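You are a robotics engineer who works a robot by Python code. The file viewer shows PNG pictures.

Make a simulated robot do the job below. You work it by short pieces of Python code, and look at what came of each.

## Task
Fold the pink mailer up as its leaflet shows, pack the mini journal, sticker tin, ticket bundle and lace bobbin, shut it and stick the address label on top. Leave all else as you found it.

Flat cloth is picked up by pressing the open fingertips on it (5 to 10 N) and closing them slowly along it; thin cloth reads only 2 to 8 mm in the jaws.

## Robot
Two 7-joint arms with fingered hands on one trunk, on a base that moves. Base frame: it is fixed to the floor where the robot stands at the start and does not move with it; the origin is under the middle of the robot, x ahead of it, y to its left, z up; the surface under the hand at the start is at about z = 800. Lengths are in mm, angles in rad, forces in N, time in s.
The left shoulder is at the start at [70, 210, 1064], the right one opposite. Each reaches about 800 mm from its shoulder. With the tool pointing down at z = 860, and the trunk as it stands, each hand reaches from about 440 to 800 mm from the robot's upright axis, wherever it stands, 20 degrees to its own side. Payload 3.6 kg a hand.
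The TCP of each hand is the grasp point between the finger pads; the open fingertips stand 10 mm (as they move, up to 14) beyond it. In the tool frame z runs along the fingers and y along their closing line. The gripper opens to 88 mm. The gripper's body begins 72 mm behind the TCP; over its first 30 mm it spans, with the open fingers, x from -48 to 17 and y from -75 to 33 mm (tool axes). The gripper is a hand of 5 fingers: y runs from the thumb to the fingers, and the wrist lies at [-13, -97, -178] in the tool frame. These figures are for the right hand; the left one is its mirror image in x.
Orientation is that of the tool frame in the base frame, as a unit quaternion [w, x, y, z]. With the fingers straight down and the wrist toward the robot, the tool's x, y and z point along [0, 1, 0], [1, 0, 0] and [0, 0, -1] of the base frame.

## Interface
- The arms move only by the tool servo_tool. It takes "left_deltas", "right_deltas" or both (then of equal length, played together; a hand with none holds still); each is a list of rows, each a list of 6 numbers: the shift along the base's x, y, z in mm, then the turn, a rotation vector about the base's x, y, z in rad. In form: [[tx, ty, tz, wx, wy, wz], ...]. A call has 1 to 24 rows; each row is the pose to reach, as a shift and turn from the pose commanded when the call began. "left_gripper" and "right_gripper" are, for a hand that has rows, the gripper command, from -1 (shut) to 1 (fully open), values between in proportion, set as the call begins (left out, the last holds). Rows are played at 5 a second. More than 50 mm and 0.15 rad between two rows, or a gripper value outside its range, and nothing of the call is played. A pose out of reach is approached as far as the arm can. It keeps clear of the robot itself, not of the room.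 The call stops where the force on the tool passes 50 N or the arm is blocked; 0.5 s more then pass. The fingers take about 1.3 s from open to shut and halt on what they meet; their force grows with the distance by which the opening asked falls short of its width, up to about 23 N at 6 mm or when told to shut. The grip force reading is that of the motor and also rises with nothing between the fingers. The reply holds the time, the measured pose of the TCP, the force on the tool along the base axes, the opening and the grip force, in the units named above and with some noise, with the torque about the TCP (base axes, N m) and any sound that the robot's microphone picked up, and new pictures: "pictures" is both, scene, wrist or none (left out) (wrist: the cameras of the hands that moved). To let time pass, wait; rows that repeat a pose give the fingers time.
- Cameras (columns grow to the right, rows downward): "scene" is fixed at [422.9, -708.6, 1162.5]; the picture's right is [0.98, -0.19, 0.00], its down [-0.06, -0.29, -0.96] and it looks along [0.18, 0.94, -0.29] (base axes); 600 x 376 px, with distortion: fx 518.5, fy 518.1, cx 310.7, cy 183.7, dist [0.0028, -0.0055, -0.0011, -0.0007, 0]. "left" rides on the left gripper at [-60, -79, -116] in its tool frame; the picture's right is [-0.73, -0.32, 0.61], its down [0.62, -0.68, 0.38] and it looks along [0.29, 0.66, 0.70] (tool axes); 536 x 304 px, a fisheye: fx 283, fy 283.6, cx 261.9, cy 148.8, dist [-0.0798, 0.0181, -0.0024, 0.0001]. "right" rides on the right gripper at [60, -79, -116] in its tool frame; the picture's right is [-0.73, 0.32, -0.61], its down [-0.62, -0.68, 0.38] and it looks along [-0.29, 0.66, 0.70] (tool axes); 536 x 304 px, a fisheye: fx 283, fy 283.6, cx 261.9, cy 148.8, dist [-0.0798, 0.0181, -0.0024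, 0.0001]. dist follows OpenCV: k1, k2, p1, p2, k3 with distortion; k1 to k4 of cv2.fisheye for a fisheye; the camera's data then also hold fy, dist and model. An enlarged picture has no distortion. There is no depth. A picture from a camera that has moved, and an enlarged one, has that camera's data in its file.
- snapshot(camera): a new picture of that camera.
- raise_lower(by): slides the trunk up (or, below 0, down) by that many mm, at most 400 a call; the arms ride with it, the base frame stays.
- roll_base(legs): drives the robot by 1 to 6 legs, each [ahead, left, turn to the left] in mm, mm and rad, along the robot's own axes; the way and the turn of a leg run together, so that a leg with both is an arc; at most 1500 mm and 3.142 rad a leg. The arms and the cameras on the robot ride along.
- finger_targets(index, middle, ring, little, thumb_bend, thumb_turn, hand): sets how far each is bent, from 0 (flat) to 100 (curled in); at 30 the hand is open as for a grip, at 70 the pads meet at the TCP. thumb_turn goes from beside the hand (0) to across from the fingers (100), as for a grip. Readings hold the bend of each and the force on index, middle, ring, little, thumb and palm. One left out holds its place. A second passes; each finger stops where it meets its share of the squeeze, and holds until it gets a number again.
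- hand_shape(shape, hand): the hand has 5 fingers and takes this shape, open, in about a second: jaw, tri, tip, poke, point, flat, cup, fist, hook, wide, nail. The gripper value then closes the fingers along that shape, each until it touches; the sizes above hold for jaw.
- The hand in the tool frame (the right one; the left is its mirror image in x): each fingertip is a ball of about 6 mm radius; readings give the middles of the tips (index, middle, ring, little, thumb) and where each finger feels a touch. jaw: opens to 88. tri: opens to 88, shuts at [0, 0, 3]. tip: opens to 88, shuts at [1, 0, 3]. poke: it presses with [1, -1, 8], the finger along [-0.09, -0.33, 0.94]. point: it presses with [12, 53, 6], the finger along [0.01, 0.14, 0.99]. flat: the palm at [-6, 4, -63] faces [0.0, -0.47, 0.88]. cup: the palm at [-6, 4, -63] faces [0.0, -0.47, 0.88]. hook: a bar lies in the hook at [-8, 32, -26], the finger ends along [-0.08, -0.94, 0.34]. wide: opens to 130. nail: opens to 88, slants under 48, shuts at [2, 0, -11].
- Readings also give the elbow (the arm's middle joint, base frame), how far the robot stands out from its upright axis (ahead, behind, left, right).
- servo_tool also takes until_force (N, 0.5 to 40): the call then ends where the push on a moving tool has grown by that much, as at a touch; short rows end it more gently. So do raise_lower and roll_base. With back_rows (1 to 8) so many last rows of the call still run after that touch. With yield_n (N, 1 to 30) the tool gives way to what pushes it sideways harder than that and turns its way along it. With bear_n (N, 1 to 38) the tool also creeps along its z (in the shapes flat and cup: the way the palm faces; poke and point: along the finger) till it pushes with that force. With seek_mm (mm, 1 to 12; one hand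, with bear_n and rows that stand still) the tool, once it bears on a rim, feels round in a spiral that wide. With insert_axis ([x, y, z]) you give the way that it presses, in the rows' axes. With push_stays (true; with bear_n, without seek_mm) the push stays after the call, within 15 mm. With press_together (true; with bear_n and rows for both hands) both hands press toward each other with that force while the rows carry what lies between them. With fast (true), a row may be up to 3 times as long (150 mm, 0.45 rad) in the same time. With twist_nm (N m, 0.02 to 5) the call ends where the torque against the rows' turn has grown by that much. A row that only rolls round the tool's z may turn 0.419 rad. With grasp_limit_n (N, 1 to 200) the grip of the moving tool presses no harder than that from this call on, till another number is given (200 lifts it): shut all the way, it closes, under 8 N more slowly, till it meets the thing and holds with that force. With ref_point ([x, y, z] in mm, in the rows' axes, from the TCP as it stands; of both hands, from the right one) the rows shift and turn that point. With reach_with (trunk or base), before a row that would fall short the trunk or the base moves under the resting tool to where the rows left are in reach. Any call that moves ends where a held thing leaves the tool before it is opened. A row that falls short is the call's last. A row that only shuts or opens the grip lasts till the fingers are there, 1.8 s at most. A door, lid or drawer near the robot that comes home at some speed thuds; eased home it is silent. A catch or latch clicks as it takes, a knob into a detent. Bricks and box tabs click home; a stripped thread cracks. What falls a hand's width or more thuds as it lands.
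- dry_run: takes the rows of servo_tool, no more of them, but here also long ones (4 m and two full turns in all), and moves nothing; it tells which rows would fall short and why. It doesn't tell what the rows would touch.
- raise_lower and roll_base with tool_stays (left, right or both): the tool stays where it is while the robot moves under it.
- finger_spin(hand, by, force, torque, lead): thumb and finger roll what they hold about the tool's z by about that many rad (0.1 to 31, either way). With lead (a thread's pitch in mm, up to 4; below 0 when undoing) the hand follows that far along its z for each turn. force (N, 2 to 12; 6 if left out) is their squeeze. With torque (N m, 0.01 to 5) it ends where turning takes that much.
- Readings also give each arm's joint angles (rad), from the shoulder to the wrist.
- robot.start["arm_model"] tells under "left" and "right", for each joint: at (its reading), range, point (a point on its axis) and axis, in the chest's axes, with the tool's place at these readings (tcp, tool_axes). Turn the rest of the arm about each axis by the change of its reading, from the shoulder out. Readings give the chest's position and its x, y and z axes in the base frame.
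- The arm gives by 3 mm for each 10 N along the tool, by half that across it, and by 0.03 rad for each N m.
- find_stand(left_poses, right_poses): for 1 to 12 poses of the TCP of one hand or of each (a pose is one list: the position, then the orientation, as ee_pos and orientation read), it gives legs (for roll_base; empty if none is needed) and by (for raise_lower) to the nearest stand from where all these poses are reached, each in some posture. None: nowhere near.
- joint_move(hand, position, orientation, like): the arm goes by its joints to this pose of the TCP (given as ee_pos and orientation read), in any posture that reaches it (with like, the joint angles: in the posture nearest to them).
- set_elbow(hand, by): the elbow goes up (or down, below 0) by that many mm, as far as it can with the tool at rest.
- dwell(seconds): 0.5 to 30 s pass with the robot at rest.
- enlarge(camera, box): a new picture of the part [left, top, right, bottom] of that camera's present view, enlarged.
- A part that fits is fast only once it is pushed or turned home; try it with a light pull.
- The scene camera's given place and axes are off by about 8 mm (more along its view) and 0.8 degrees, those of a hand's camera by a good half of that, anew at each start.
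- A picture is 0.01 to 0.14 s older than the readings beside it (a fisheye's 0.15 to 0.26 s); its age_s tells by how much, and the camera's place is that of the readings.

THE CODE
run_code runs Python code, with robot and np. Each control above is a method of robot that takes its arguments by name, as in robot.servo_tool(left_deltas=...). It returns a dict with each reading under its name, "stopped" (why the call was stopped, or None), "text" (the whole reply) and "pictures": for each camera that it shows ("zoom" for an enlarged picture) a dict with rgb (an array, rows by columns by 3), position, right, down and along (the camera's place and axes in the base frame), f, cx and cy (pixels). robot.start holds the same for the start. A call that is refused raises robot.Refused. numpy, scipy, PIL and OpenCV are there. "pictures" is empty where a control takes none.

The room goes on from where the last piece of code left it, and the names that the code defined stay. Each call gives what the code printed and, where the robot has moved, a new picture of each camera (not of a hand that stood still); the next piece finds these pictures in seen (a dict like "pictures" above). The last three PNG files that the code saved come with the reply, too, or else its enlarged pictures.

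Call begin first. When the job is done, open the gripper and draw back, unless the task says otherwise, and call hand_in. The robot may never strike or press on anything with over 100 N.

Request:
begin()

```text
The code runs in /workdir/runs/start0.
time_s: 0.0
left_ee_pos: [461.8, 331.7, 1071.6]
left_orientation: [0.0, 0.707, 0.707, -0.001]
left_force: [0.6, -0.7, 0.2]
left_torque: [-0.02, 0.0, 0.0]
left_finger_gap: 87.9
left_finger_force: 0.0
left_shape: jaw
left_bend: [30.0, 30.0, 30.0, 30.0, 30.0, 97.0]
left_finger forces: [0.0, 0.0, 0.0, 0.0, 0.1, 0.1]
left_fingertips: [[-5.3, 49.4, 1.8], [8.8, 50.2, 3.4], [23.7, 50.4, 0.2], [35.7, 48.2, -16.0], [0.9, -50.1, 0.6]]
left_joint angles: [2.505, 1.312, -1.988, 2.002, 1.578, -1.414, 0.675]
left_elbow: [142.4, 499.5, 1140.9]
right_ee_pos: [557.1, -113.2, 1059.5]
right_orientation: [-0.001, 0.707, 0.707, 0.0]
right_force: [0.0, 0.2, 0.3]
right_torque: [-0.02, 0.03, -0.02]
right_finger_gap: 87.6
right_finger_force: 0.0
right_shape: jaw
right_bend: [30.0, 30.0, 30.0, 30.0, 30.0, 97.0]
right_finger forces: [0.0, 0.0, 0.0, 0.0, 0.0, 0.0]
right_fingertips: [[4.8, 49.4, 2.0], [-8.8, 49.9, 3.3], [-23.5, 49.7, 0.0], [-36.3, 47.8, -15.8], [0.5, -49.9, 1.2]]
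right_joint angles: [2.061, 0.642, -1.658, 1.73, 1.417, -1.412, 1.105]
right_elbow: [304.8, -373.6, 1187.0]
trunk travel left (down, up): [-600.0, 340.0]
robot x, y, heading: [0.1, -3.3, 0.0]
stands out: [621.0, 267.0, 571.0, 436.0]
chest position: [2.5, 1.3, 1062.9]
chest axes: [[1.0, 0.0, -0.0025], [0.0, 1.0, -0.0008], [0.0025, 0.0008, 1.0]]
at 0 s; pictures: scene, right, left
```

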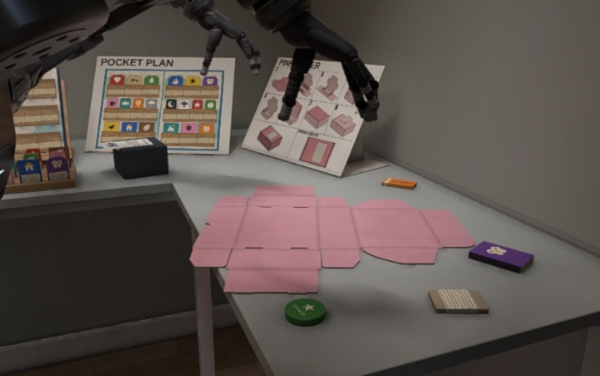

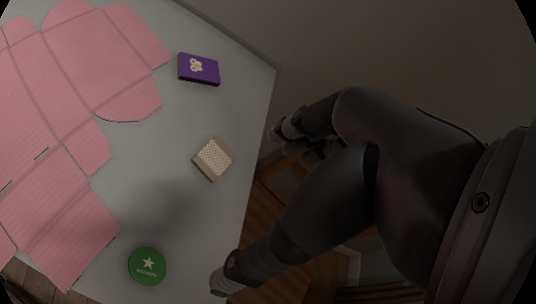

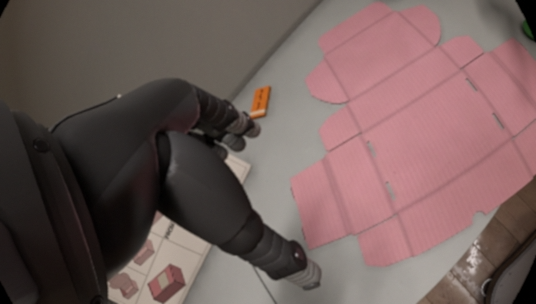

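```python
from PIL import Image
import cv2, json
print({k:(v if k not in('pictures','arm_model','text') else '...') for k,v in robot.start.items()})
print(robot.start['arm_model'])
def save(p,name,scale=1):
    im=Image.fromarray(np.asarray(p['rgb']).astype('uint8'))
    if scale!=1: im=im.resize((int(im.width*scale),int(im.height*scale)),Image.LANCZOS)
    im.save(name)
r=robot.enlarge(camera='scene',box=[235,50,395,185]); z1=r['pictures']['zoom']; print({k:v for k,v in z1.items() if k!='rgb'}, z1['rgb'].shape)
r=robot.enlarge(camera='scene',box=[180,170,490,310]); z2=r['pictures']['zoom']
r=robot.enlarge(camera='scene',box=[0,45,245,200]); z3=r['pictures']['zoom']
```

```text
{'stopped': None, 'text': '...', 'time_s': 0.0, 'left_ee_pos': [461.8, 331.7, 1071.6], 'left_orientation': [0.0, 0.707, 0.707, -0.001], 'left_force': [0.6, -0.7, 0.2], 'left_torque': [-0.02, 0.0, 0.0], 'left_finger_gap': 87.9, 'left_finger_force': 0.0, 'left_shape': 'jaw', 'left_bend': [30.0, 30.0, 30.0, 30.0, 30.0, 97.0], 'left_finger forces': [0.0, 0.0, 0.0, 0.0, 0.1, 0.1], 'left_fingertips': [[-5.3, 49.4, 1.8], [8.8, 50.2, 3.4], [23.7, 50.4, 0.2], [35.7, 48.2, -16.0], [0.9, -50.1, 0.6]], 'left_joint angles': [2.505, 1.312, -1.988, 2.002, 1.578, -1.414, 0.675], 'left_elbow': [142.4, 499.5, 1140.9], 'right_ee_pos': [557.1, -113.2, 1059.5], 'right_orientation': [-0.001, 0.707, 0.707, 0.0], 'right_force': [0.0, 0.2, 0.3], 'right_torque': [-0.02, 0.03, -0.02], 'right_finger_gap': 87.6, 'right_finger_force': 0.0, 'right_shape': 'jaw', 'right_bend': [30.0, 30.0, 30.0, 30.0, 30.0, 97.0], 'right_finger forces': [0.0, 0.0, 0.0, 0.0, 0.0, 0.0], 'right_fingertips': [[4.8, 49.4, 2.0], [-8.8, 49.9, 3.3], [-23.5, 49.7, 0.0], [-36.3, 47.8, -15.8], [0.5, -49.9, 1.2]], 'right_joint angles': [2.061, 0.642, -1.658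, 1.73, 1.417, -1.412, 1.105], 'right_elbow': [304.8, -373.6, 1187.0], 'trunk travel left (down, up)': [-600.0, 340.0], 'robot x, y, heading': [0.1, -3.3, 0.0], 'stands out': [621.0, 267.0, 571.0, 436.0], 'chest position': [2.5, 1.3, 1062.9], 'chest axes': [[1.0, 0.0, -0.0025], [0.0, 1.0, -0.0008], [0.0025, 0.0008, 1.0]], 'pictures': '...', 'arm_model': '...'}
{'left': {'at': [2.50385, 1.31179, -1.98758, 2.00259, 1.57813, -1.41372, 0.67527], 'range': [[-1.15192, 2.96706], [-0.40143, 2.56563], [-2.56563, 2.56563], [0.03491, 2.51327], [-2.86234, 2.86234], [-1.41372, 1.41372], [-3.00197, 3.00197]], 'point': [[67.3, 141.5, 0.4], [67.3, 209.4, 0.5], [81.3, 298.4, 19.5], [138.7, 499.1, 77.7], [219.1, 464.3, 120.7], [359.5, 342.0, 188.2], [392.7, 342.0, 144.4]], 'axis': [[0.0, -1.0, -0.0008], [-0.8049, -0.0005, 0.5934], [-0.1519, -0.9665, -0.2069], [0.5038, 0.1044, -0.8575], [-0.7087, 0.6175, -0.3412], [-0.4976, -0.7804, -0.3787], [-0.6049, -0.0008, 0.7963]], 'slides': [False, False, False, False, False, False, False], 'tcp': [457.0, 329.5, 10.8], 'tool_axes': [[-0.0002, 1.0, 0.0008], [1.0, 0.0002, 0.0038], [0.0038, 0.0008, -1.0]]}, 'right': {'at': [2.06141, 0.64193, -1.65894, 1.72875, 1.41651, -1.41215, 1.10462], 'range': [[-1.15192, 2.96706], [-0.40143, 2.56563], [-2.56563, 2.56563], [0.03491, 2.51327], [-2.86234, 2.86234], [-1.41372, 1.41372], [-3.00197, 3.00197]], 'point': [[67.3, -143.2, 0.2], [67.3, -211.1, 0.1], [132.3, -266.3, 35.0], [300.3, -371.7, 122.3], [365.0, -303.1, 147.5], [453.9, -128.4, 175.9], [487.2, -128.4, 132.1]], 'axis': [[0.0, -1.0, -0.0008], [0.4734, 0.0007, -0.8808], [0.7055, -0.5991, 0.3787], [-0.4252, 0.0697, 0.9024], [0.449, 0.882, 0.1434], [0.7113, -0.4499, 0.5401], [0.605, 0.0006, -0.7962]], 'slides': [False, False, False, False, False, False, False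], 'tcp': [551.5, -115.7, -1.5], 'tool_axes': [[0.0001, 1.0, 0.0008], [1.0, -0.0001, 0.004], [0.004, 0.0008, -1.0]]}}
{'position': array([ 422.9, -708.6, 1162.5]), 'right': array([ 0.9825, -0.1863,  0.    ]), 'down': array([-0.055 , -0.2898, -0.9555]), 'along': array([ 0.178 ,  0.9388, -0.295 ]), 'f': 1446.7, 'cx': 287.9, 'cy': 372.7, 'age_s': 0.077} (377, 600, 3)
at 0 s; pictures: 002_zoom.png, 003_zoom.png, 004_zoom.png
```

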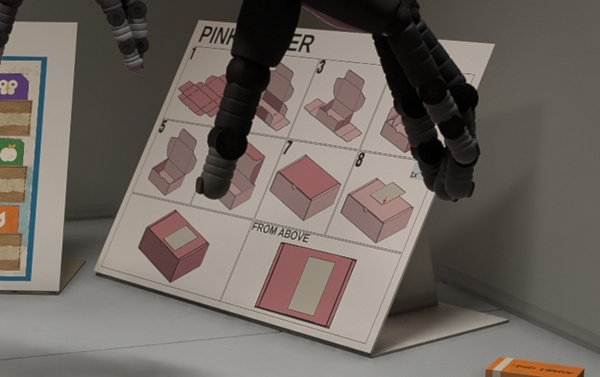

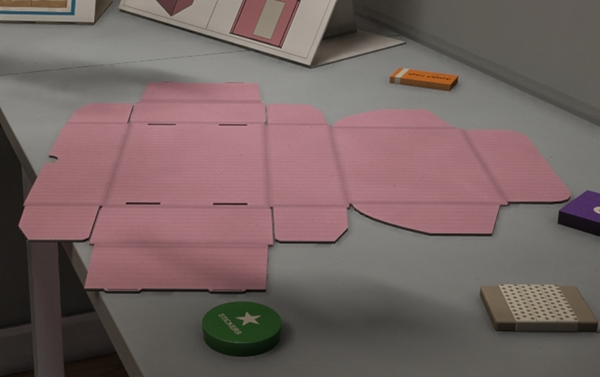

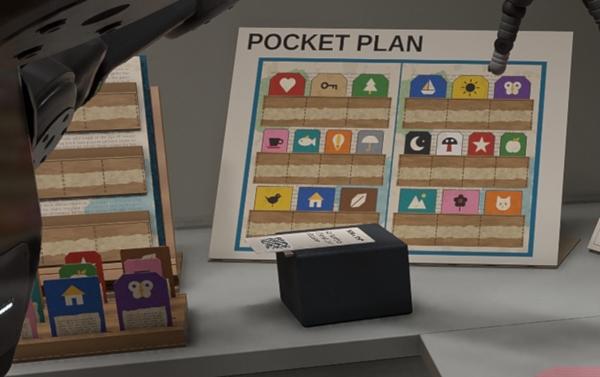

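```python
from scipy.spatial.transform import Rotation as Rot
S={}  # last state
def upd(r):
    for k,v in r.items():
        if k not in('pictures','text','arm_model'): S[k]=v
    return r
upd(robot.start)
def q2R(q): return Rot.from_quat([q[1],q[2],q[3],q[0]]).as_matrix()
def R2q(R):
    q=Rot.from_matrix(R).as_quat(); return [q[3],q[0],q[1],q[2]]
r=upd(robot.raise_lower(by=150))
print(r['text'])
r=robot.enlarge(camera='scene',box=[240,55,390,180]); z1=r['pictures']['zoom']
r=robot.enlarge(camera='scene',box=[255,60,335,125]); z1=r['pictures']['zoom']
r=robot.enlarge(camera='scene',box=[305,65,385,130]); z1=r['pictures']['zoom']
```

```text
time_s: 2.4
left_ee_pos: [462.9, 331.6, 1221.9]
left_orientation: [0.0, 0.707, 0.707, -0.002]
left_force: [-0.3, -0.3, 0.0]
left_torque: [0.0, 0.04, 0.0]
left_finger_gap: 87.9
left_finger_force: 0.0
left_shape: jaw
left_bend: [30.0, 30.0, 30.0, 30.0, 30.0, 97.0]
left_finger forces: [0.1, 0.0, 0.0, 0.1, 0.0, 0.1]
left_fingertips: [[-5.3, 49.4, 1.8], [8.8, 50.2, 3.4], [23.7, 50.4, 0.2], [35.7, 48.2, -16.0], [0.9, -50.1, 0.6]]
left_joint angles: [2.506, 1.311, -1.99, 2.0, 1.581, -1.414, 0.674]
left_elbow: [143.5, 499.9, 1290.0]
right_ee_pos: [557.2, -114.0, 1209.0]
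right_orientation: [0.0, 0.707, 0.707, -0.001]
right_force: [-0.3, -0.6, -0.7]
right_torque: [0.01, -0.03, -0.03]
right_finger_gap: 87.6
right_finger_force: 0.2
right_shape: jaw
right_bend: [30.0, 30.0, 30.0, 30.0, 30.0, 97.0]
right_finger forces: [0.0, 0.0, 0.0, 0.0, 0.1, 0.0]
right_fingertips: [[4.8, 49.4, 2.0], [-8.8, 49.9, 3.3], [-23.5, 49.7, 0.0], [-36.3, 47.8, -15.8], [0.5, -49.9, 1.2]]
right_joint angles: [2.066, 0.639, -1.662, 1.724, 1.421, -1.412, 1.103]
right_elbow: [300.4, -368.1, 1336.2]
trunk travel left (down, up): [-750.0, 190.0]
robot x, y, heading: [0.1, -3.3, 0.0]
stands out: [621.0, 267.0, 571.0, 435.0]
chest position: [3.8, 2.1, 1212.7]
chest axes: [[1.0, 0.0, -0.0027], [0.0, 1.0, -0.0008], [0.0027, 0.0008, 1.0]]
at 2 s; pictures: scene, right, left, 006_zoom.png, 007_zoom.png, 008_zoom.png
```

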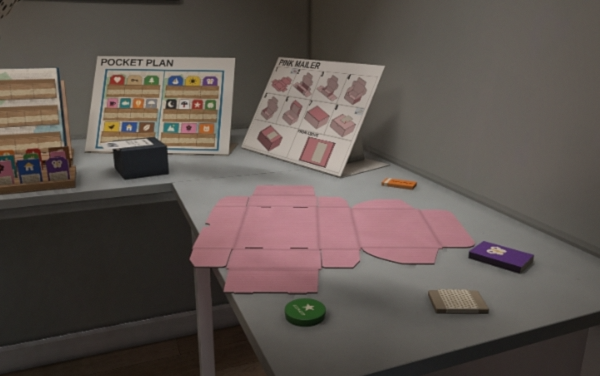

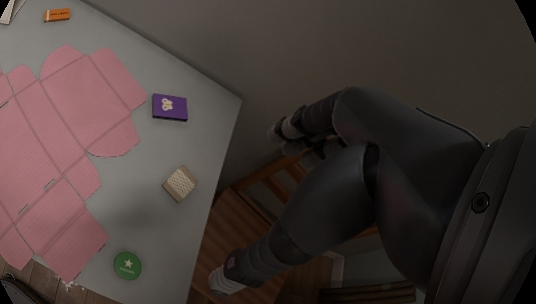

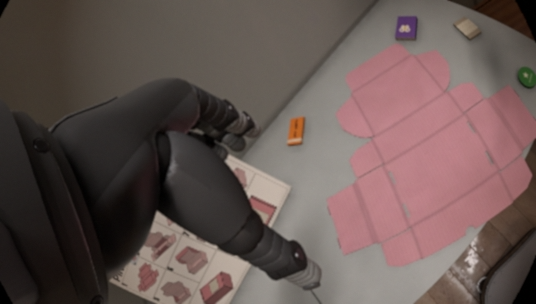

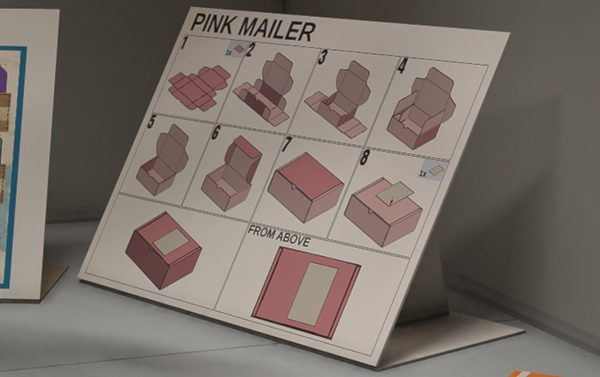

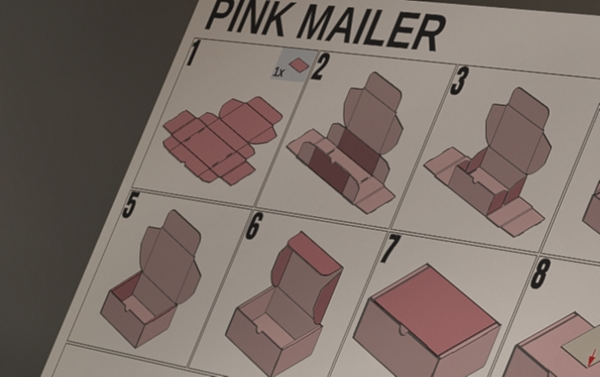

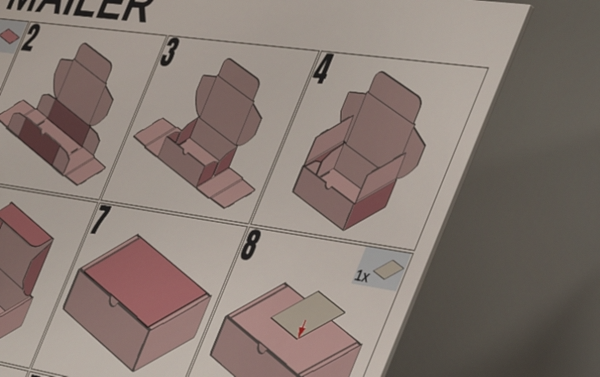

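```python
for k,p in seen.items(): print(k,{a:b for a,b in p.items() if a!='rgb'})
def proj(p,P):
    P=np.asarray(P,float); d=P-np.array(p['position'])
    x=d@np.array(p['right']); y=d@np.array(p['down']); z=d@np.array(p['along'])
    fx=p['f']; fy=p.get('fy',fx); dist=p.get('dist'); model=p.get('model')
    if dist is None:
        u=x/z; v=y/z
    elif model and 'fish' in model:
        r=np.hypot(x,y); th=np.arctan2(r,z); k=dist
        td=th*(1+k[0]*th**2+k[1]*th**4+k[2]*th**6+k[3]*th**8)
        u=x/np.maximum(r,1e-9)*td; v=y/np.maximum(r,1e-9)*td
    else:
        a=x/z;b=y/z;r2=a*a+b*b;k1,k2,p1,p2,k3=dist
        c=1+k1*r2+k2*r2**2+k3*r2**3
        u=a*c+2*p1*a*b+p2*(r2+2*a*a); v=b*c+p1*(r2+2*b*b)+2*p2*a*b
    return np.stack([p['cx']+fx*u,p['cy']+fy*v],-1)
def ray(p,uv):
    fx=p['f']; fy=p.get('fy',fx); dist=p.get('dist'); model=p.get('model')
    u=(uv[0]-p['cx'])/fx; v=(uv[1]-p['cy'])/fy
    if dist is None: d=np.array([u,v,1.])
    elif model and 'fish' in model:
        td=np.hypot(u,v); th=td;k=dist
        for i in range(30): th=td/(1+k[0]*th**2+k[1]*th**4+k[2]*th**6+k[3]*th**8)
        d=np.array([u/max(td,1e-9)*np.sin(th),v/max(td,1e-9)*np.sin(th),np.cos(th)])
    else:
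        a,b=u,v;k1,k2,p1,p2,k3=dist
        for i in range(20):
            r2=a*a+b*b;c=1+k1*r2+k2*r2**2+k3*r2**3
            a=(u-2*p1*a*b-p2*(r2+2*a*a))/c; b=(v-p1*(r2+2*b*b)-2*p2*a*b)/c
        d=np.array([a,b,1.])
    D=d[0]*np.array(p['right'])+d[1]*np.array(p['down'])+d[2]*np.array(p['along'])
    return np.array(p['position'],float),D/np.linalg.norm(D)
def onz(p,uv,z):
    o,d=ray(p,uv); return o+d*(z-o[2])/d[2]
def tri(*obs):
    A=np.zeros((3,3));b=np.zeros(3);rs=[]
    for p,uv in obs:
        o,d=ray(p,uv);M=np.eye(3)-np.outer(d,d);A+=M;b+=M@o;rs.append((o,M))
    X=np.linalg.solve(A,b); return X,[round(float(np.linalg.norm(M@(X-o))),1) for o,M in rs]
def top(p,z,x0,x1,y0,y1,s=1.5,name=None,grid=50,gain=1.4):
    # picture: up=+x, left=+y
    xs=np.arange(x1,x0,-1/s); ys=np.arange(y1,y0,-1/s)
    X,Y=np.meshgrid(xs,ys,indexing='ij'); P=np.stack([X,Y,np.full_like(X,z)],-1)
    uv=proj(p,P).astype('float32')
    im=cv2.remap(np.asarray(p['rgb']).astype('uint8'),uv[...,0],uv[...,1],cv2.INTER_CUBIC)
    im=np.clip(im*gain,0,255).astype('uint8')
    if grid:
        for x in range(int(np.ceil(x0/grid))*grid,int(x1),grid):
            r=int((x1-x)*s); cv2.putText(im,str(x),(0,r),0,0.35,(255,255,0),1)
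            for y in range(int(np.ceil(y0/grid))*grid,int(y1),grid):
                c=int((y1-y)*s); cv2.drawMarker(im,(c,r),(0,255,255),cv2.MARKER_CROSS,5,1)
        for y in range(int(np.ceil(y0/grid))*grid,int(y1),grid):
            c=int((y1-y)*s); cv2.putText(im,str(y),(c-10,10),0,0.35,(255,255,0),1)
    if name: Image.fromarray(im).save(name)
    return im
P0=dict(seen)
top(seen['scene'],800,300,1000,-350,500,1.1,'a.png');top(seen['right'],800,300,1000,-350,500,1.1,'b.png');top(seen['left'],800,300,1000,-350,500,1.1,'c.png');
```

```text
scene {'position': array([ 422.9, -708.6, 1162.5]), 'right': array([ 0.9825, -0.1863,  0.    ]), 'down': array([-0.055 , -0.2898, -0.9555]), 'along': array([ 0.178 ,  0.9388, -0.295 ]), 'f': 518.5, 'cx': 310.7, 'cy': 183.7, 'fy': 518.1, 'dist': array([ 0.0028, -0.0055, -0.0011, -0.0007,  0.    ]), 'model': 'radial', 'age_s': 0.103}
right {'position': array([ 478.8,  -54.8, 1326.1]), 'right': array([ 0.3229, -0.7243,  0.6092]), 'down': array([-0.6819, -0.6244, -0.3808]), 'along': array([ 0.6562, -0.2924, -0.6956]), 'f': 283.0, 'cx': 261.9, 'cy': 148.8, 'fy': 283.6, 'dist': array([-0.0798,  0.0181, -0.0024,  0.0001]), 'model': 'fisheye', 'age_s': 0.201}
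left {'position': array([ 383.7,  272.5, 1338.3]), 'right': array([-0.3229, -0.7276, -0.6053]), 'down': array([-0.6821,  0.6222, -0.3842]), 'along': array([ 0.6562,  0.2888, -0.6972]), 'f': 283.0, 'cx': 261.9, 'cy': 148.8, 'fy': 283.6, 'dist': array([-0.0798,  0.0181, -0.0024,  0.0001]), 'model': 'fisheye', 'age_s': 0.227}
at 2 s; pictures: a.png, b.png, c.png
```

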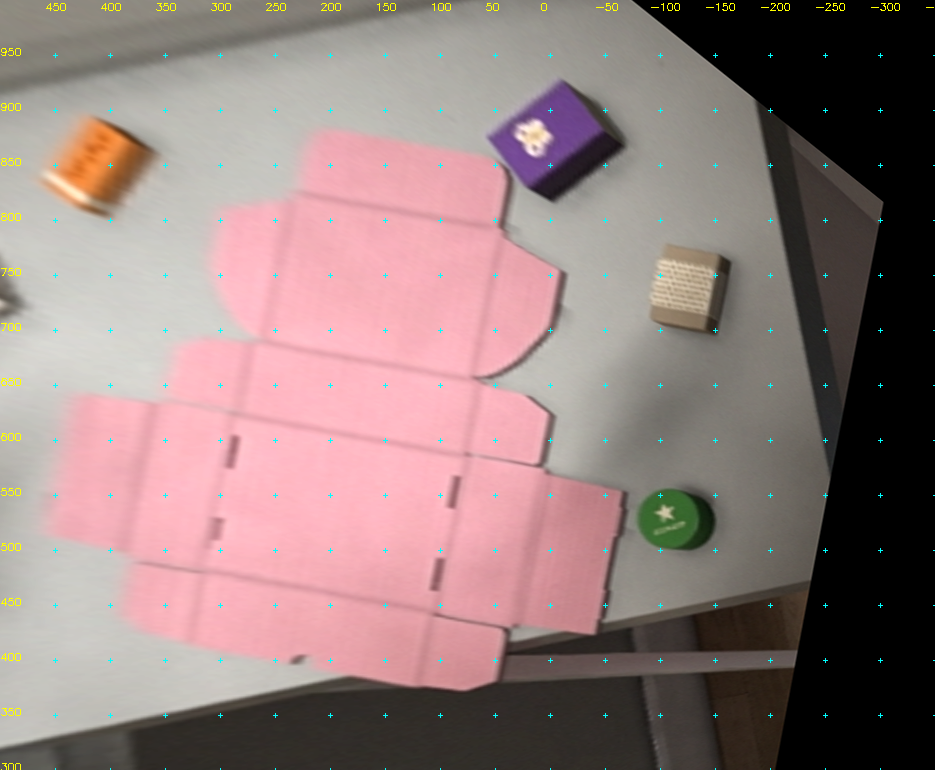

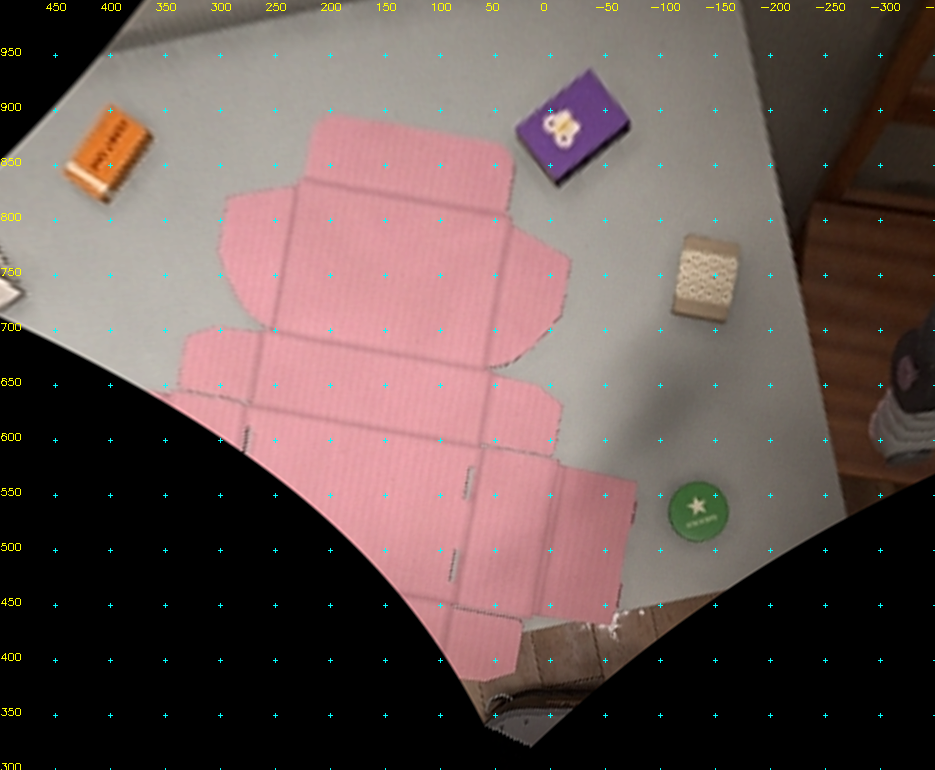

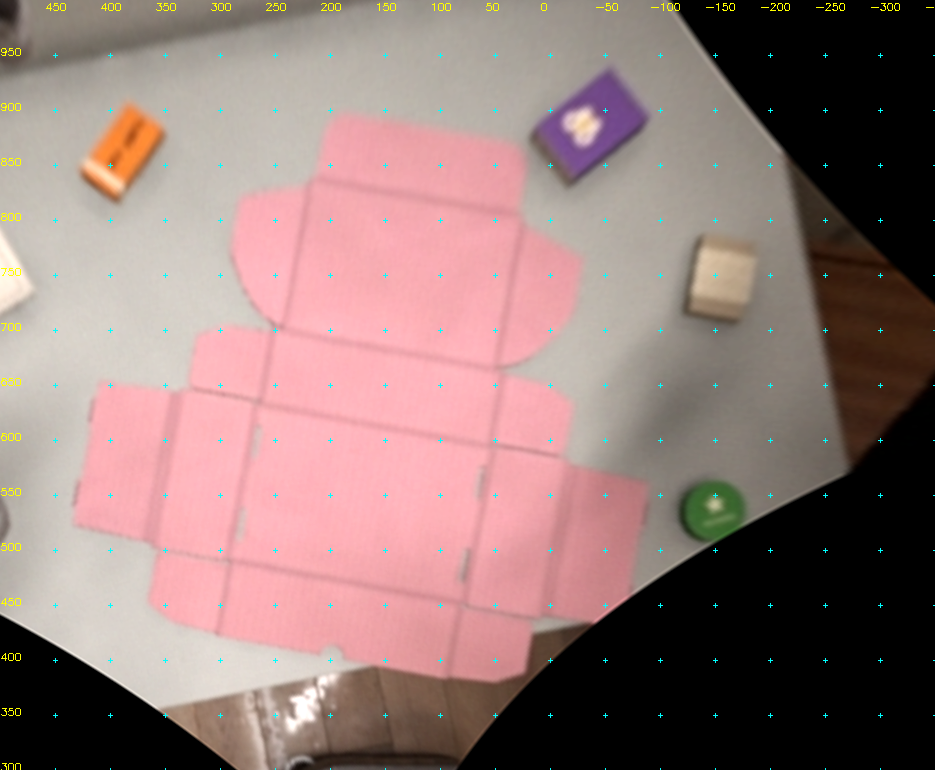

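```python
def pos(h): return np.array(S[h+'_ee_pos'],float)
def ori(h): return q2R(S[h+'_orientation'])
def Rz(a): return Rot.from_rotvec([0,0,a]).as_matrix()
def Rx(a): return Rot.from_rotvec([a,0,0]).as_matrix()
def Ry(a): return Rot.from_rotvec([0,a,0]).as_matrix()
RD=np.array([[0,1,0],[1,0,0],[0,0,-1.]]).T
def brief(r,hs=('left','right')):
    s='t=%.1f stopped=%s'%(r.get('time_s',-1),r.get('stopped'))
    for h in hs:
        s+='\n %s p=%s F=%s gap=%s gf=%s ff=%s'%(h,S[h+'_ee_pos'],S[h+'_force'],S.get(h+'_finger_gap'),S.get(h+'_finger_force'),S.get(h+'_finger forces'))
    ex=[l for l in r['text'].split('\n') if not any(l.startswith(k) for k in ('left_','right_','time_s','trunk tr','robot x','stands out','chest '))]
    if ex: s+='\n  '+' | '.join(ex)
    print(s)
def interp(p0,R0,wps,step,ang):
    out=[];pp,RR=p0,R0
    for (p,R) in wps:
        p=pp if p is None else np.array(p,float); R=RR if R is None else R
        rv=Rot.from_matrix(R@RR.T).as_rotvec()
        n=max(1,int(np.ceil(max(np.linalg.norm(p-pp)/step,np.linalg.norm(rv)/ang))))
        for i in range(1,n+1): out.append((pp+(p-pp)*i/n,Rot.from_rotvec(rv*i/n).as_matrix()@RR))
        pp,RR=p,R
    return out
def torows(p0,R0,ps): return [[float(x) for x in list(p-p0)+list(Rot.from_matrix(R@R0.T).as_rotvec())] for p,R in ps]
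def dry(h,wps):
    p0,R0=pos(h),ori(h)
    ps=[(np.array(p,float),R) for p,R in wps]
    r=robot.dry_run(**{h+'_deltas':torows(p0,R0,ps)}); print(r['text']); return r
r=dry('left',[([480,400,1150],Rz(0.9)@RD)])
print(onz(P0['scene'],(243,147),800),onz(P0['scene'],(343,177),800),onz(P0['scene'],(122,179),800),onz(P0['scene'],(169,174),800))
```

```text
left hand would fall short: row 1 (row 1: joint 3, 6 at its end (1 is at the shoulder); short by 25.0 mm and 0.227 rad; another posture of the arm reaches the last pose; with reach_with the robot looks for a place from which the rows are in reach)
left fingertips at the last pose, as now bent (base frame): [[513.0, 434.0, 1149.0], [502.0, 444.0, 1148.0], [491.0, 452.0, 1151.0], [480.0, 459.0, 1167.0], [447.0, 360.0, 1150.0]]
[508.47666022 859.63562988 800.        ] [730.60366011 485.34646956 800.        ] [196.78206861 568.30070928 800.        ] [306.16242261 592.67372252 800.        ]
at 2 s; pictures: scene
```

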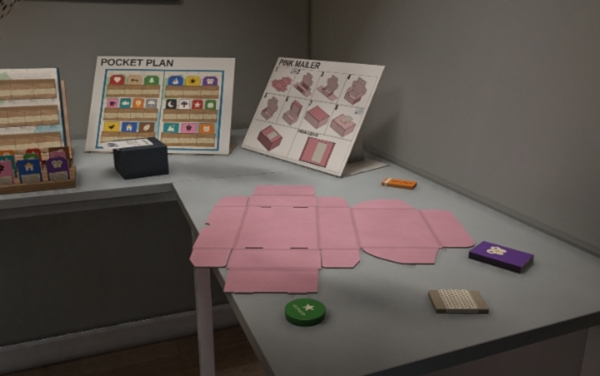

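```python
from scipy.optimize import least_squares
AM=robot.start['arm_model']
def fk_chest(h,q):
    m=AM[h]; R=np.eye(3); t=np.zeros(3); pts=[]
    for i in range(7):
        a=np.array(m['axis'][i]);a=a/np.linalg.norm(a); p=np.array(m['point'][i])
        pts.append(R@p+t)
        Ri=Rot.from_rotvec(a*(q[i]-m['at'][i])).as_matrix()
        t=R@(p-Ri@p)+t; R=R@Ri
    return R@np.array(m['tcp'])+t, R@np.array(m['tool_axes']).T, np.array(pts)
def chest(): return np.array(S['chest position']),np.array(S['chest axes']).T
def fk(h,q,ch=None):
    c,C=ch or chest(); p,R,pts=fk_chest(h,q); return c+C@p,C@R,pts@C.T+c
def ik(h,p,R,q0=None,ch=None,tries=1,marg=0.02):
    rng=np.array(AM[h]['range']); lo,hi=rng[:,0]+marg,rng[:,1]-marg
    q0=np.array(S[h+'_joint angles'] if q0 is None else q0); best=None
    for t in range(tries):
        qs=np.clip(q0 if t==0 else lo+(hi-lo)*np.random.rand(7),lo+1e-4,hi-1e-4)
        def f(q):
            pp,RR,_=fk(h,q,ch); return np.r_[(pp-p),200*Rot.from_matrix(RR@R.T).as_rotvec(),0.3*(q-(lo+hi)/2)/(hi-lo)*3]
        s=least_squares(f,qs,bounds=(lo,hi),max_nfev=60)
        e=np.linalg.norm(s.fun[:6])
        if best is None or e<best[0]-0.5: best=(e,s.x)
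        if e<1: break
    return round(best[0],1),np.round(best[1],2)
for h in('left','right'): print(fk(h,S[h+'_joint angles'])[0],pos(h))
def mv(h,wps,step=40,ang=0.12,hold=0,pr=True,**kw):
    """wps: list of (p,R) absolute. splits in calls of 24 rows"""
    if isinstance(wps,tuple): wps=[wps]
    p0,R0=pos(h),ori(h); ps=interp(p0,R0,wps,step,ang); ps+= [ps[-1]]*hold
    if 'g' in kw: kw[h+'_gripper']=kw.pop('g')
    first=True
    while ps:
        ch,ps=ps[:24],ps[24:]
        r=upd(robot.servo_tool(**{h+'_deltas':torows(p0,R0,ch)},**kw))
        p0,R0=ch[-1]
        if r['stopped']: break
    if pr: brief(r,(h,))
    return r
r=mv('left',([470,420,1050],Rz(0.9)@RD))
print(S['left_joint angles'],S['left_orientation'])
```

```text
[ 460.84538783  331.84608995 1222.17741541] [ 462.9  331.6 1221.9]
[ 555.58903707 -113.34712421 1211.03934204] [ 557.2 -114.  1209. ]
t=4.6 stopped=None
 left p=[469.1, 418.9, 1050.0] F=[-0.3, 0.7, 0.2] gap=87.9 gf=0.1 ff=[0.0, 0.0, 0.0, 0.0, 0.0, 0.1]
  left joints allow a turn about the tool's z of: [2.443, 0.0]
[2.454, 1.299, -2.525, 2.07, 1.058, -1.419, 1.665] [-0.002, 0.328, 0.945, 0.0]
at 5 s; pictures: scene, left
```

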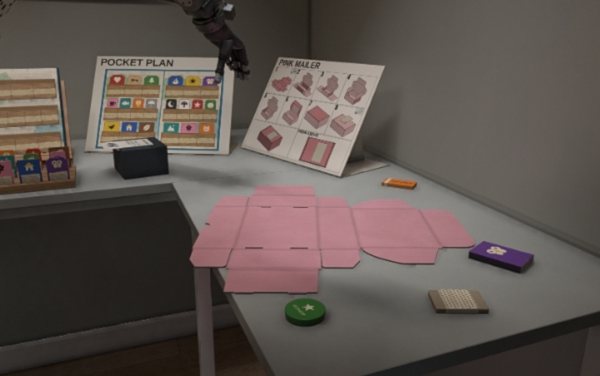

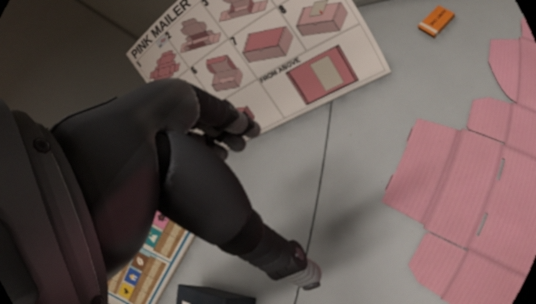

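```python
p=seen['left']
o,d=ray(p,(380,130)); tgt=np.array([660,700,900.]); d2=(tgt-o)/np.linalg.norm(tgt-o)
ax=np.cross(d,d2); an=np.arcsin(np.linalg.norm(ax)); Rr=Rot.from_rotvec(ax/np.linalg.norm(ax)*an).as_matrix()
Rn=Rr@ori('left'); pn=o+Rr@(pos('left')-o)+np.array([-30,-20,-20]); print(an,pn,Rn, ik('left',pn,Rn))
```

```text
0.5246857634664119 [ 432.85870887  441.77283779 1088.92129884] [[-0.87948451  0.4667245   0.09314097]
 [ 0.45181252  0.75727084  0.47159974]
 [ 0.14957421  0.45684692 -0.87687995]] (np.float64(0.0), array([-0.44,  2.51,  0.01,  2.29,  0.97, -1.39,  2.35]))
at 5 s; pictures: none, as the robot has not moved
```

```python
r=mv('left',(pn,Rn),pictures='wrist'); p=r['pictures']['left']
print(S['left_joint angles'])
r=robot.enlarge(camera='left',box=[260,20,500,240]); z=r['pictures']['zoom']
```

```text
t=6.0 stopped=None
 left p=[471.0, 419.4, 1050.8] F=[0.3, -0.8, 0.0] gap=87.9 gf=0.1 ff=[0.0, 0.0, 0.1, 0.0, 0.0, 0.1]
  left hand out of reach, approached as far as the arm can: row 1 (row 1: joint 3, 6 at its end (1 is at the shoulder); short by 11.0 mm and 0.087 rad) | left joints allow a turn about the tool's z of: [2.443, 0.0]
[2.452, 1.293, -2.525, 2.072, 1.049, -1.428, 1.67]
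at 6 s; pictures: scene, 015_zoom.png
```

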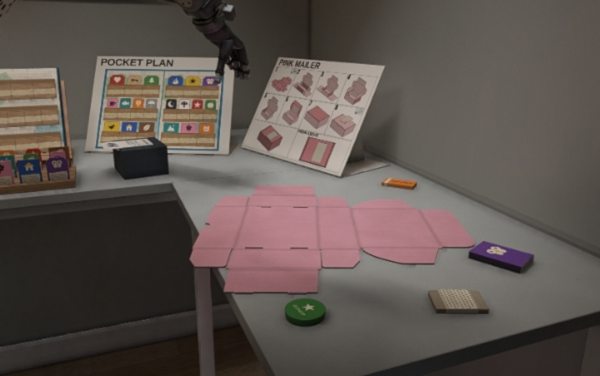

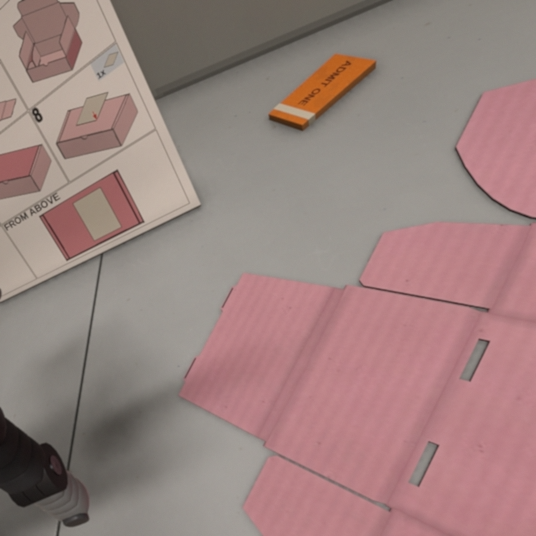

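```python
r=robot.enlarge(camera='left',box=[255,25,385,120]); za=r['pictures']['zoom']
r=robot.enlarge(camera='left',box=[150,0,290,100]); zb=r['pictures']['zoom']
r=robot.enlarge(camera='scene',box=[250,115,350,178]); zc=r['pictures']['zoom']
```

```text
at 6 s; pictures: 017_zoom.png, 018_zoom.png, 019_zoom.png
```

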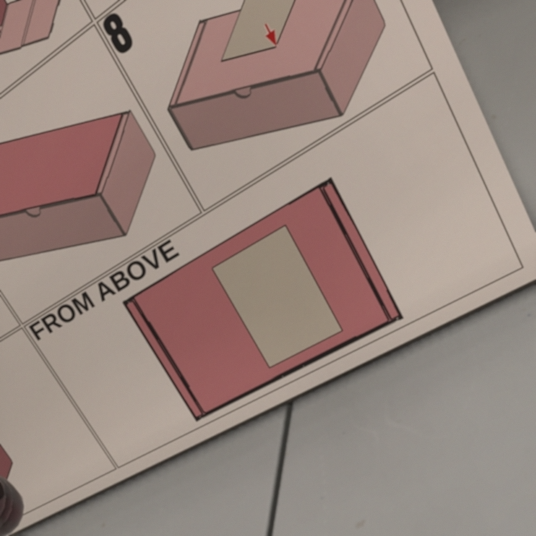

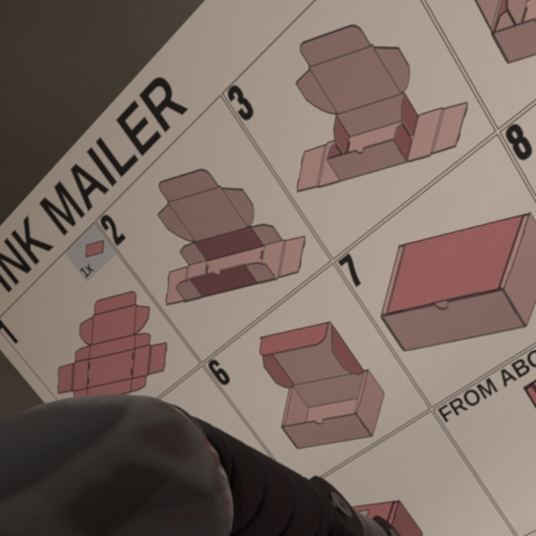

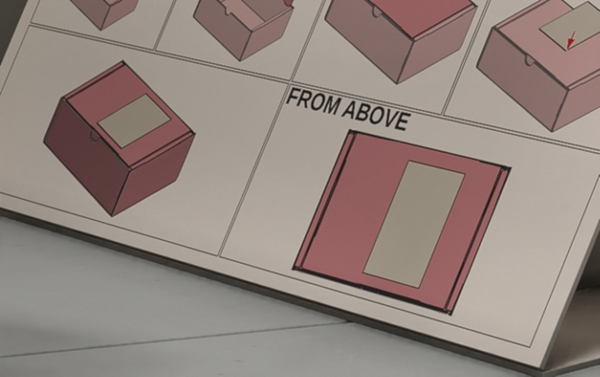

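```python
H=cv2.getPerspectiveTransform(np.float32([(353,130),(511,168),(452,314),(292,268)]),np.float32([(0,0),(217,0),(217,145),(0,145)]))
print(cv2.perspectiveTransform(np.float32([[(409,160),(465,174),(419,288),(363,273)]]),H))
r=robot.enlarge(camera='scene',box=[185,235,285,298])
r=robot.enlarge(camera='scene',box=[275,235,375,298])
r=robot.enlarge(camera='scene',box=[385,215,485,278])
```

```text
[[[ 88.132675  15.823929]
  [164.51543   16.06425 ]
  [165.87337  130.54843 ]
  [ 90.88124  131.28705 ]]]
at 6 s; pictures: 020_zoom.png, 021_zoom.png, 022_zoom.png
```

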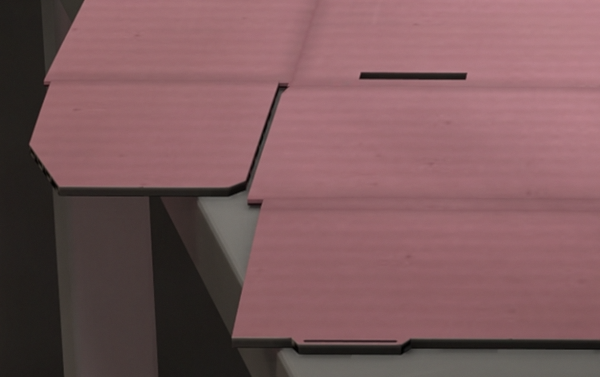

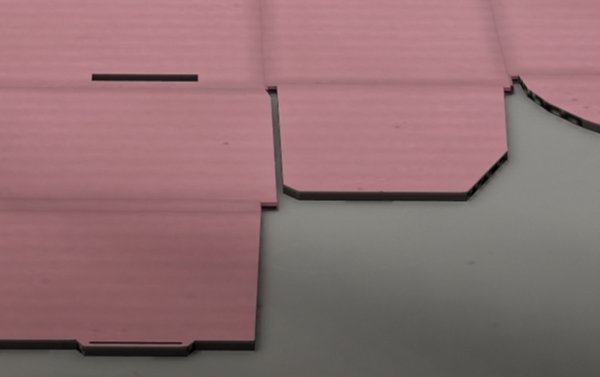

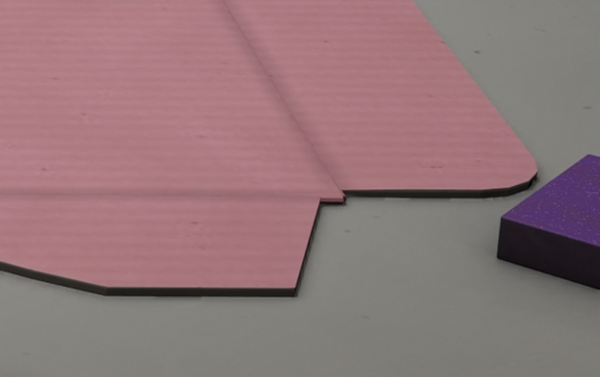

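```python
r=robot.enlarge(camera='scene',box=[90,122,190,185])
r=robot.enlarge(camera='scene',box=[420,235,545,320])
r=robot.enlarge(camera='left',box=[270,220,350,300])
```

```text
at 6 s; pictures: 023_zoom.png, 024_zoom.png, 025_zoom.png
```

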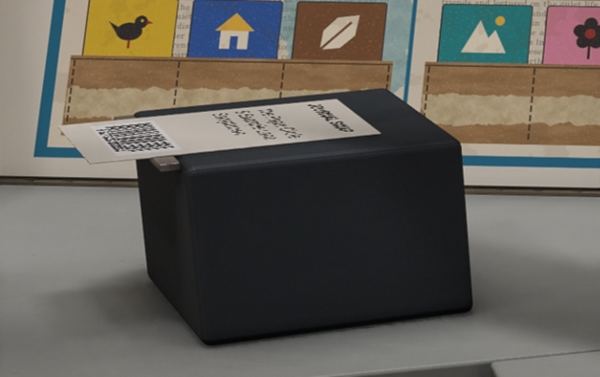

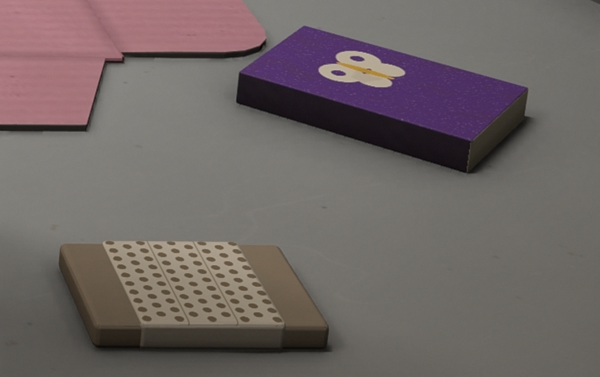

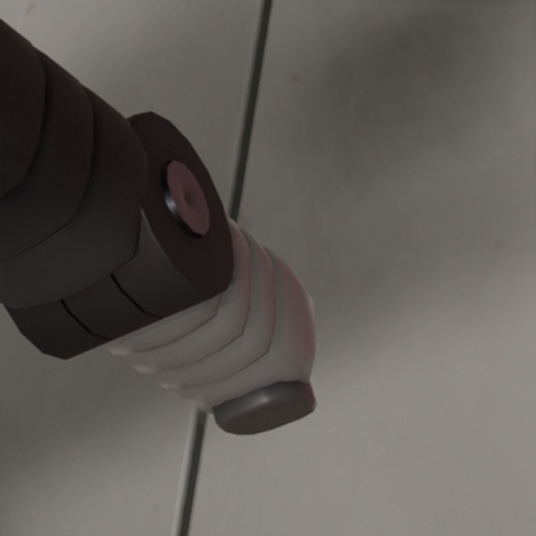

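```python
import time
r=mv('left',([480,330,1050],RD))
r=mv('right',([560,-130,930],RD))
print(S['left_joint angles'],S['right_joint angles'],S['chest position'])
def shape(h,s): 
    r=upd(robot.hand_shape(shape=s,hand=h)); return r
def grip(h,g,n=1,**kw):
    r=upd(robot.servo_tool(**{h+'_deltas':[[0]*6]*n,h+'_gripper':g},**kw)); return r
def zoomat(cam,P,w,hh=None):
    p=robot.snapshot(camera=cam)['pictures'][cam] if cam!='scene' else P0['scene']
    c=proj(p,np.array(P,float)); H_,W_=p['rgb'].shape[:2]
    hh=hh or (w*376/600 if cam=='scene' else w)
    l=float(np.clip(c[0]-w/2,0,W_-w)); t=float(np.clip(c[1]-hh/2,0,H_-hh))
    return robot.enlarge(camera=cam,box=[l,t,l+w,t+hh])['pictures']['zoom']
shape('right','nail'); print(S['right_fingertips'],S['right_bend'],S['right_finger_gap'])
z1=zoomat('scene',pos('right')+[-20,0,40],220)
for g in (0.1,-0.3,-0.6,-1):
    grip('right',g); print(g,S['right_fingertips'],S['right_bend'],S['right_finger_gap'])
    if g==-0.3: z2=zoomat('scene',pos('right')+[0,0,10],100)
z3=zoomat('scene',pos('right')+[0,0,10],100)
```

```text
t=8.1 stopped=None
 left p=[479.3, 331.0, 1051.7] F=[0.2, -0.6, 0.0] gap=87.9 gf=0.0 ff=[0.0, 0.1, 0.0, 0.1, 0.0, 0.0]
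  left joints allow a turn about the tool's z of: [1.745, -1.047]
t=11.0 stopped=None
 right p=[559.2, -132.3, 930.5] F=[-0.6, -0.5, -0.7] gap=87.7 gf=0.0 ff=[0.1, 0.0, 0.0, 0.1, 0.1, 0.0]
  right joints allow a turn about the tool's z of: [1.571, -0.698]
[2.135, 1.419, -2.112, 2.147, 1.189, -1.063, 0.833] [1.662, 0.67, -2.016, 1.845, 0.826, -1.018, 1.499] [3.6, -0.8, 1211.3]
[[-0.2, 48.1, 1.8], [-8.0, -3.1, -36.5], [-20.7, -6.4, -42.9], [-31.5, -7.7, -48.8], [0.5, -49.9, 1.2]] [31.0, 90.0, 92.0, 93.0, 33.0, 97.0] 85.8
0.1 [[0.1, 29.3, -10.3], [-6.8, -3.6, -40.2], [-20.8, -5.9, -46.3], [-30.9, -7.3, -51.6], [0.9, -31.2, -9.8]] [54.0, 93.0, 95.0, 96.0, 38.0, 100.0] 49.0
-0.3 [[0.9, 21.1, -9.8], [-8.4, -3.0, -38.7], [-20.8, -5.9, -46.3], [-30.9, -7.3, -51.6], [0.3, -22.0, -11.1]] [66.0, 92.0, 95.0, 96.0, 47.0, 100.0] 30.5
-0.6 [[2.0, 14.0, -11.6], [-8.3, -2.6, -39.5], [-20.4, -6.2, -47.5], [-30.9, -7.3, -51.6], [1.8, -15.6, -11.8]] [72.0, 93.0, 95.0, 96.0, 50.0, 100.0] 16.9
-1 [[4.3, 2.1, -11.3], [-7.9, -2.6, -40.7], [-20.4, -6.2, -47.5], [-29.4, -7.1, -52.5], [2.3, -6.3, -12.2]] [77.0, 94.0, 96.0, 97.0, 54.0, 100.0] 0.0
at 18 s; pictures: scene, right, left, 029_zoom.png, 032_zoom.png, 035_zoom.png
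```

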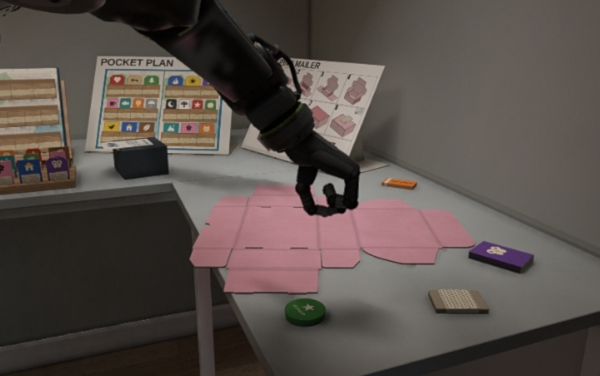

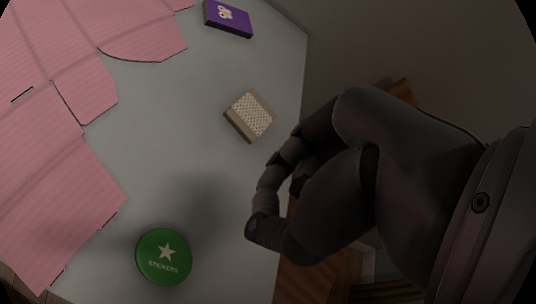

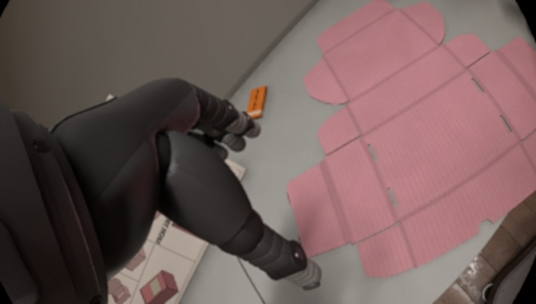

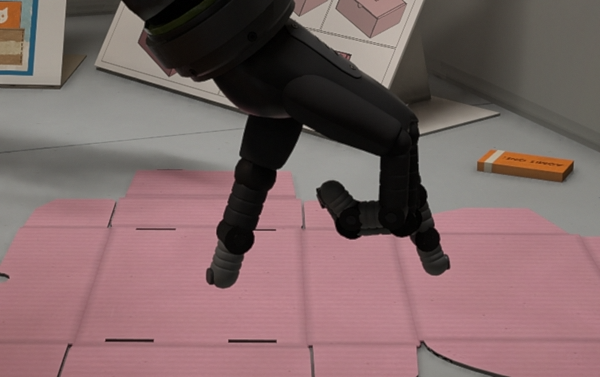

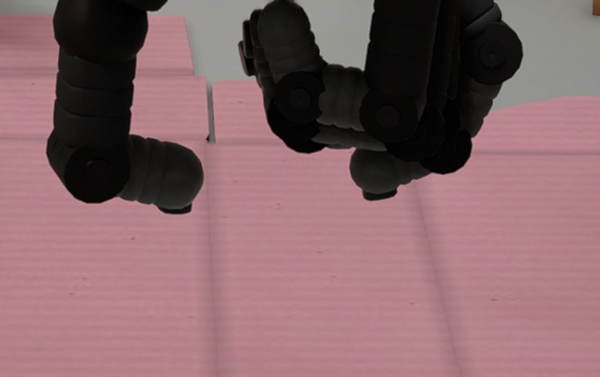

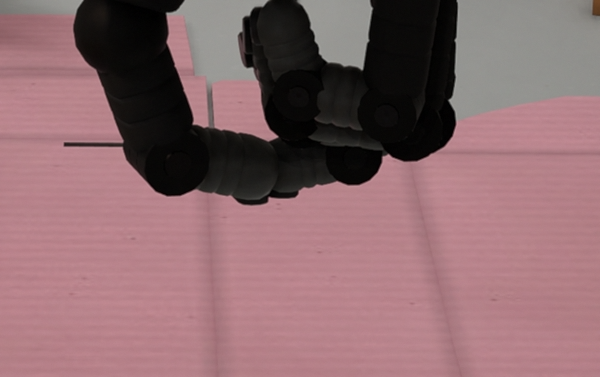

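```python
ims=[];SH={}
for s in ['jaw','wide','flat','point','poke','hook','cup','fist','tip']:
    shape('right',s); SH[s]=S['right_fingertips']; print(s,S['right_fingertips'],S['right_bend'])
    z=zoomat('scene',pos('right')+[0,0,40],220); im=np.clip(z['rgb']*1.6,0,255).astype('uint8'); cv2.putText(im,s,(10,30),0,1,(255,255,0),2); ims.append(im[:376,50:550])
Image.fromarray(np.vstack([np.hstack(ims[i*3:i*3+3]) for i in range(3)])).save('a.png')
```

```text
jaw [[5.2, 46.2, 3.0], [-9.0, 46.3, 4.2], [-22.8, 46.6, 1.0], [-37.0, 38.5, -11.6], [0.5, -46.9, 1.9]] [32.0, 33.0, 34.0, 43.0, 33.0, 98.0]
wide [[5.2, 68.5, -10.7], [-10.2, 69.7, -9.6], [-23.0, 68.4, -11.6], [-37.8, 61.2, -27.2], [0.8, -70.8, -12.7]] [14.0, 16.0, 14.0, 6.0, 0.0, 100.0]
flat [[10.1, 80.3, -19.9], [-8.6, 87.1, -15.0], [-26.9, 82.0, -20.0], [-45.9, 63.9, -30.1], [43.3, 42.7, -37.3]] [0.0, 2.0, 0.0, 0.0, 32.0, 21.0]
point [[12.7, 53.7, -1.1], [-7.3, -5.8, -44.1], [-20.7, -8.6, -48.4], [-30.9, -9.1, -51.1], [14.9, 28.3, -21.9]] [28.0, 96.0, 96.0, 95.0, 94.0, 59.0]
poke [[2.3, 4.3, 3.9], [-8.3, -1.5, -36.8], [-21.3, -4.3, -44.0], [-32.5, -6.3, -48.1], [9.9, 0.3, -32.1]] [68.0, 91.0, 93.0, 93.0, 100.0, 93.0]
hook [[7.3, 30.1, -11.4], [-9.1, 32.8, -8.4], [-24.4, 30.0, -12.0], [-40.4, 20.9, -24.1], [41.7, 40.7, -35.1]] [56.0, 50.0, 54.0, 62.0, 34.0, 14.0]
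cup [[14.8, 81.6, -23.3], [-8.5, 90.8, -17.4], [-30.5, 81.9, -20.0], [-53.2, 59.5, -28.5], [44.5, 33.8, -29.6]] [0.0, 0.0, 0.0, 4.0, 76.0, 23.0]
fist [[4.2, -4.5, -44.3], [-8.5, -5.8, -43.9], [-21.5, -9.2, -47.6], [-31.0, -9.3, -50.3], [18.1, 16.9, -16.3]] [97.0, 97.0, 96.0, 95.0, 87.0, 63.0]
tip [[0.7, 48.4, 2.0], [-7.4, -3.7, -41.3], [-21.2, -6.9, -47.5], [-31.0, -8.1, -52.3], [1.0, -45.9, 2.8]] [32.0, 93.0, 96.0, 96.0, 33.0, 97.0]
at 28 s; pictures: scene, right, a.png
```

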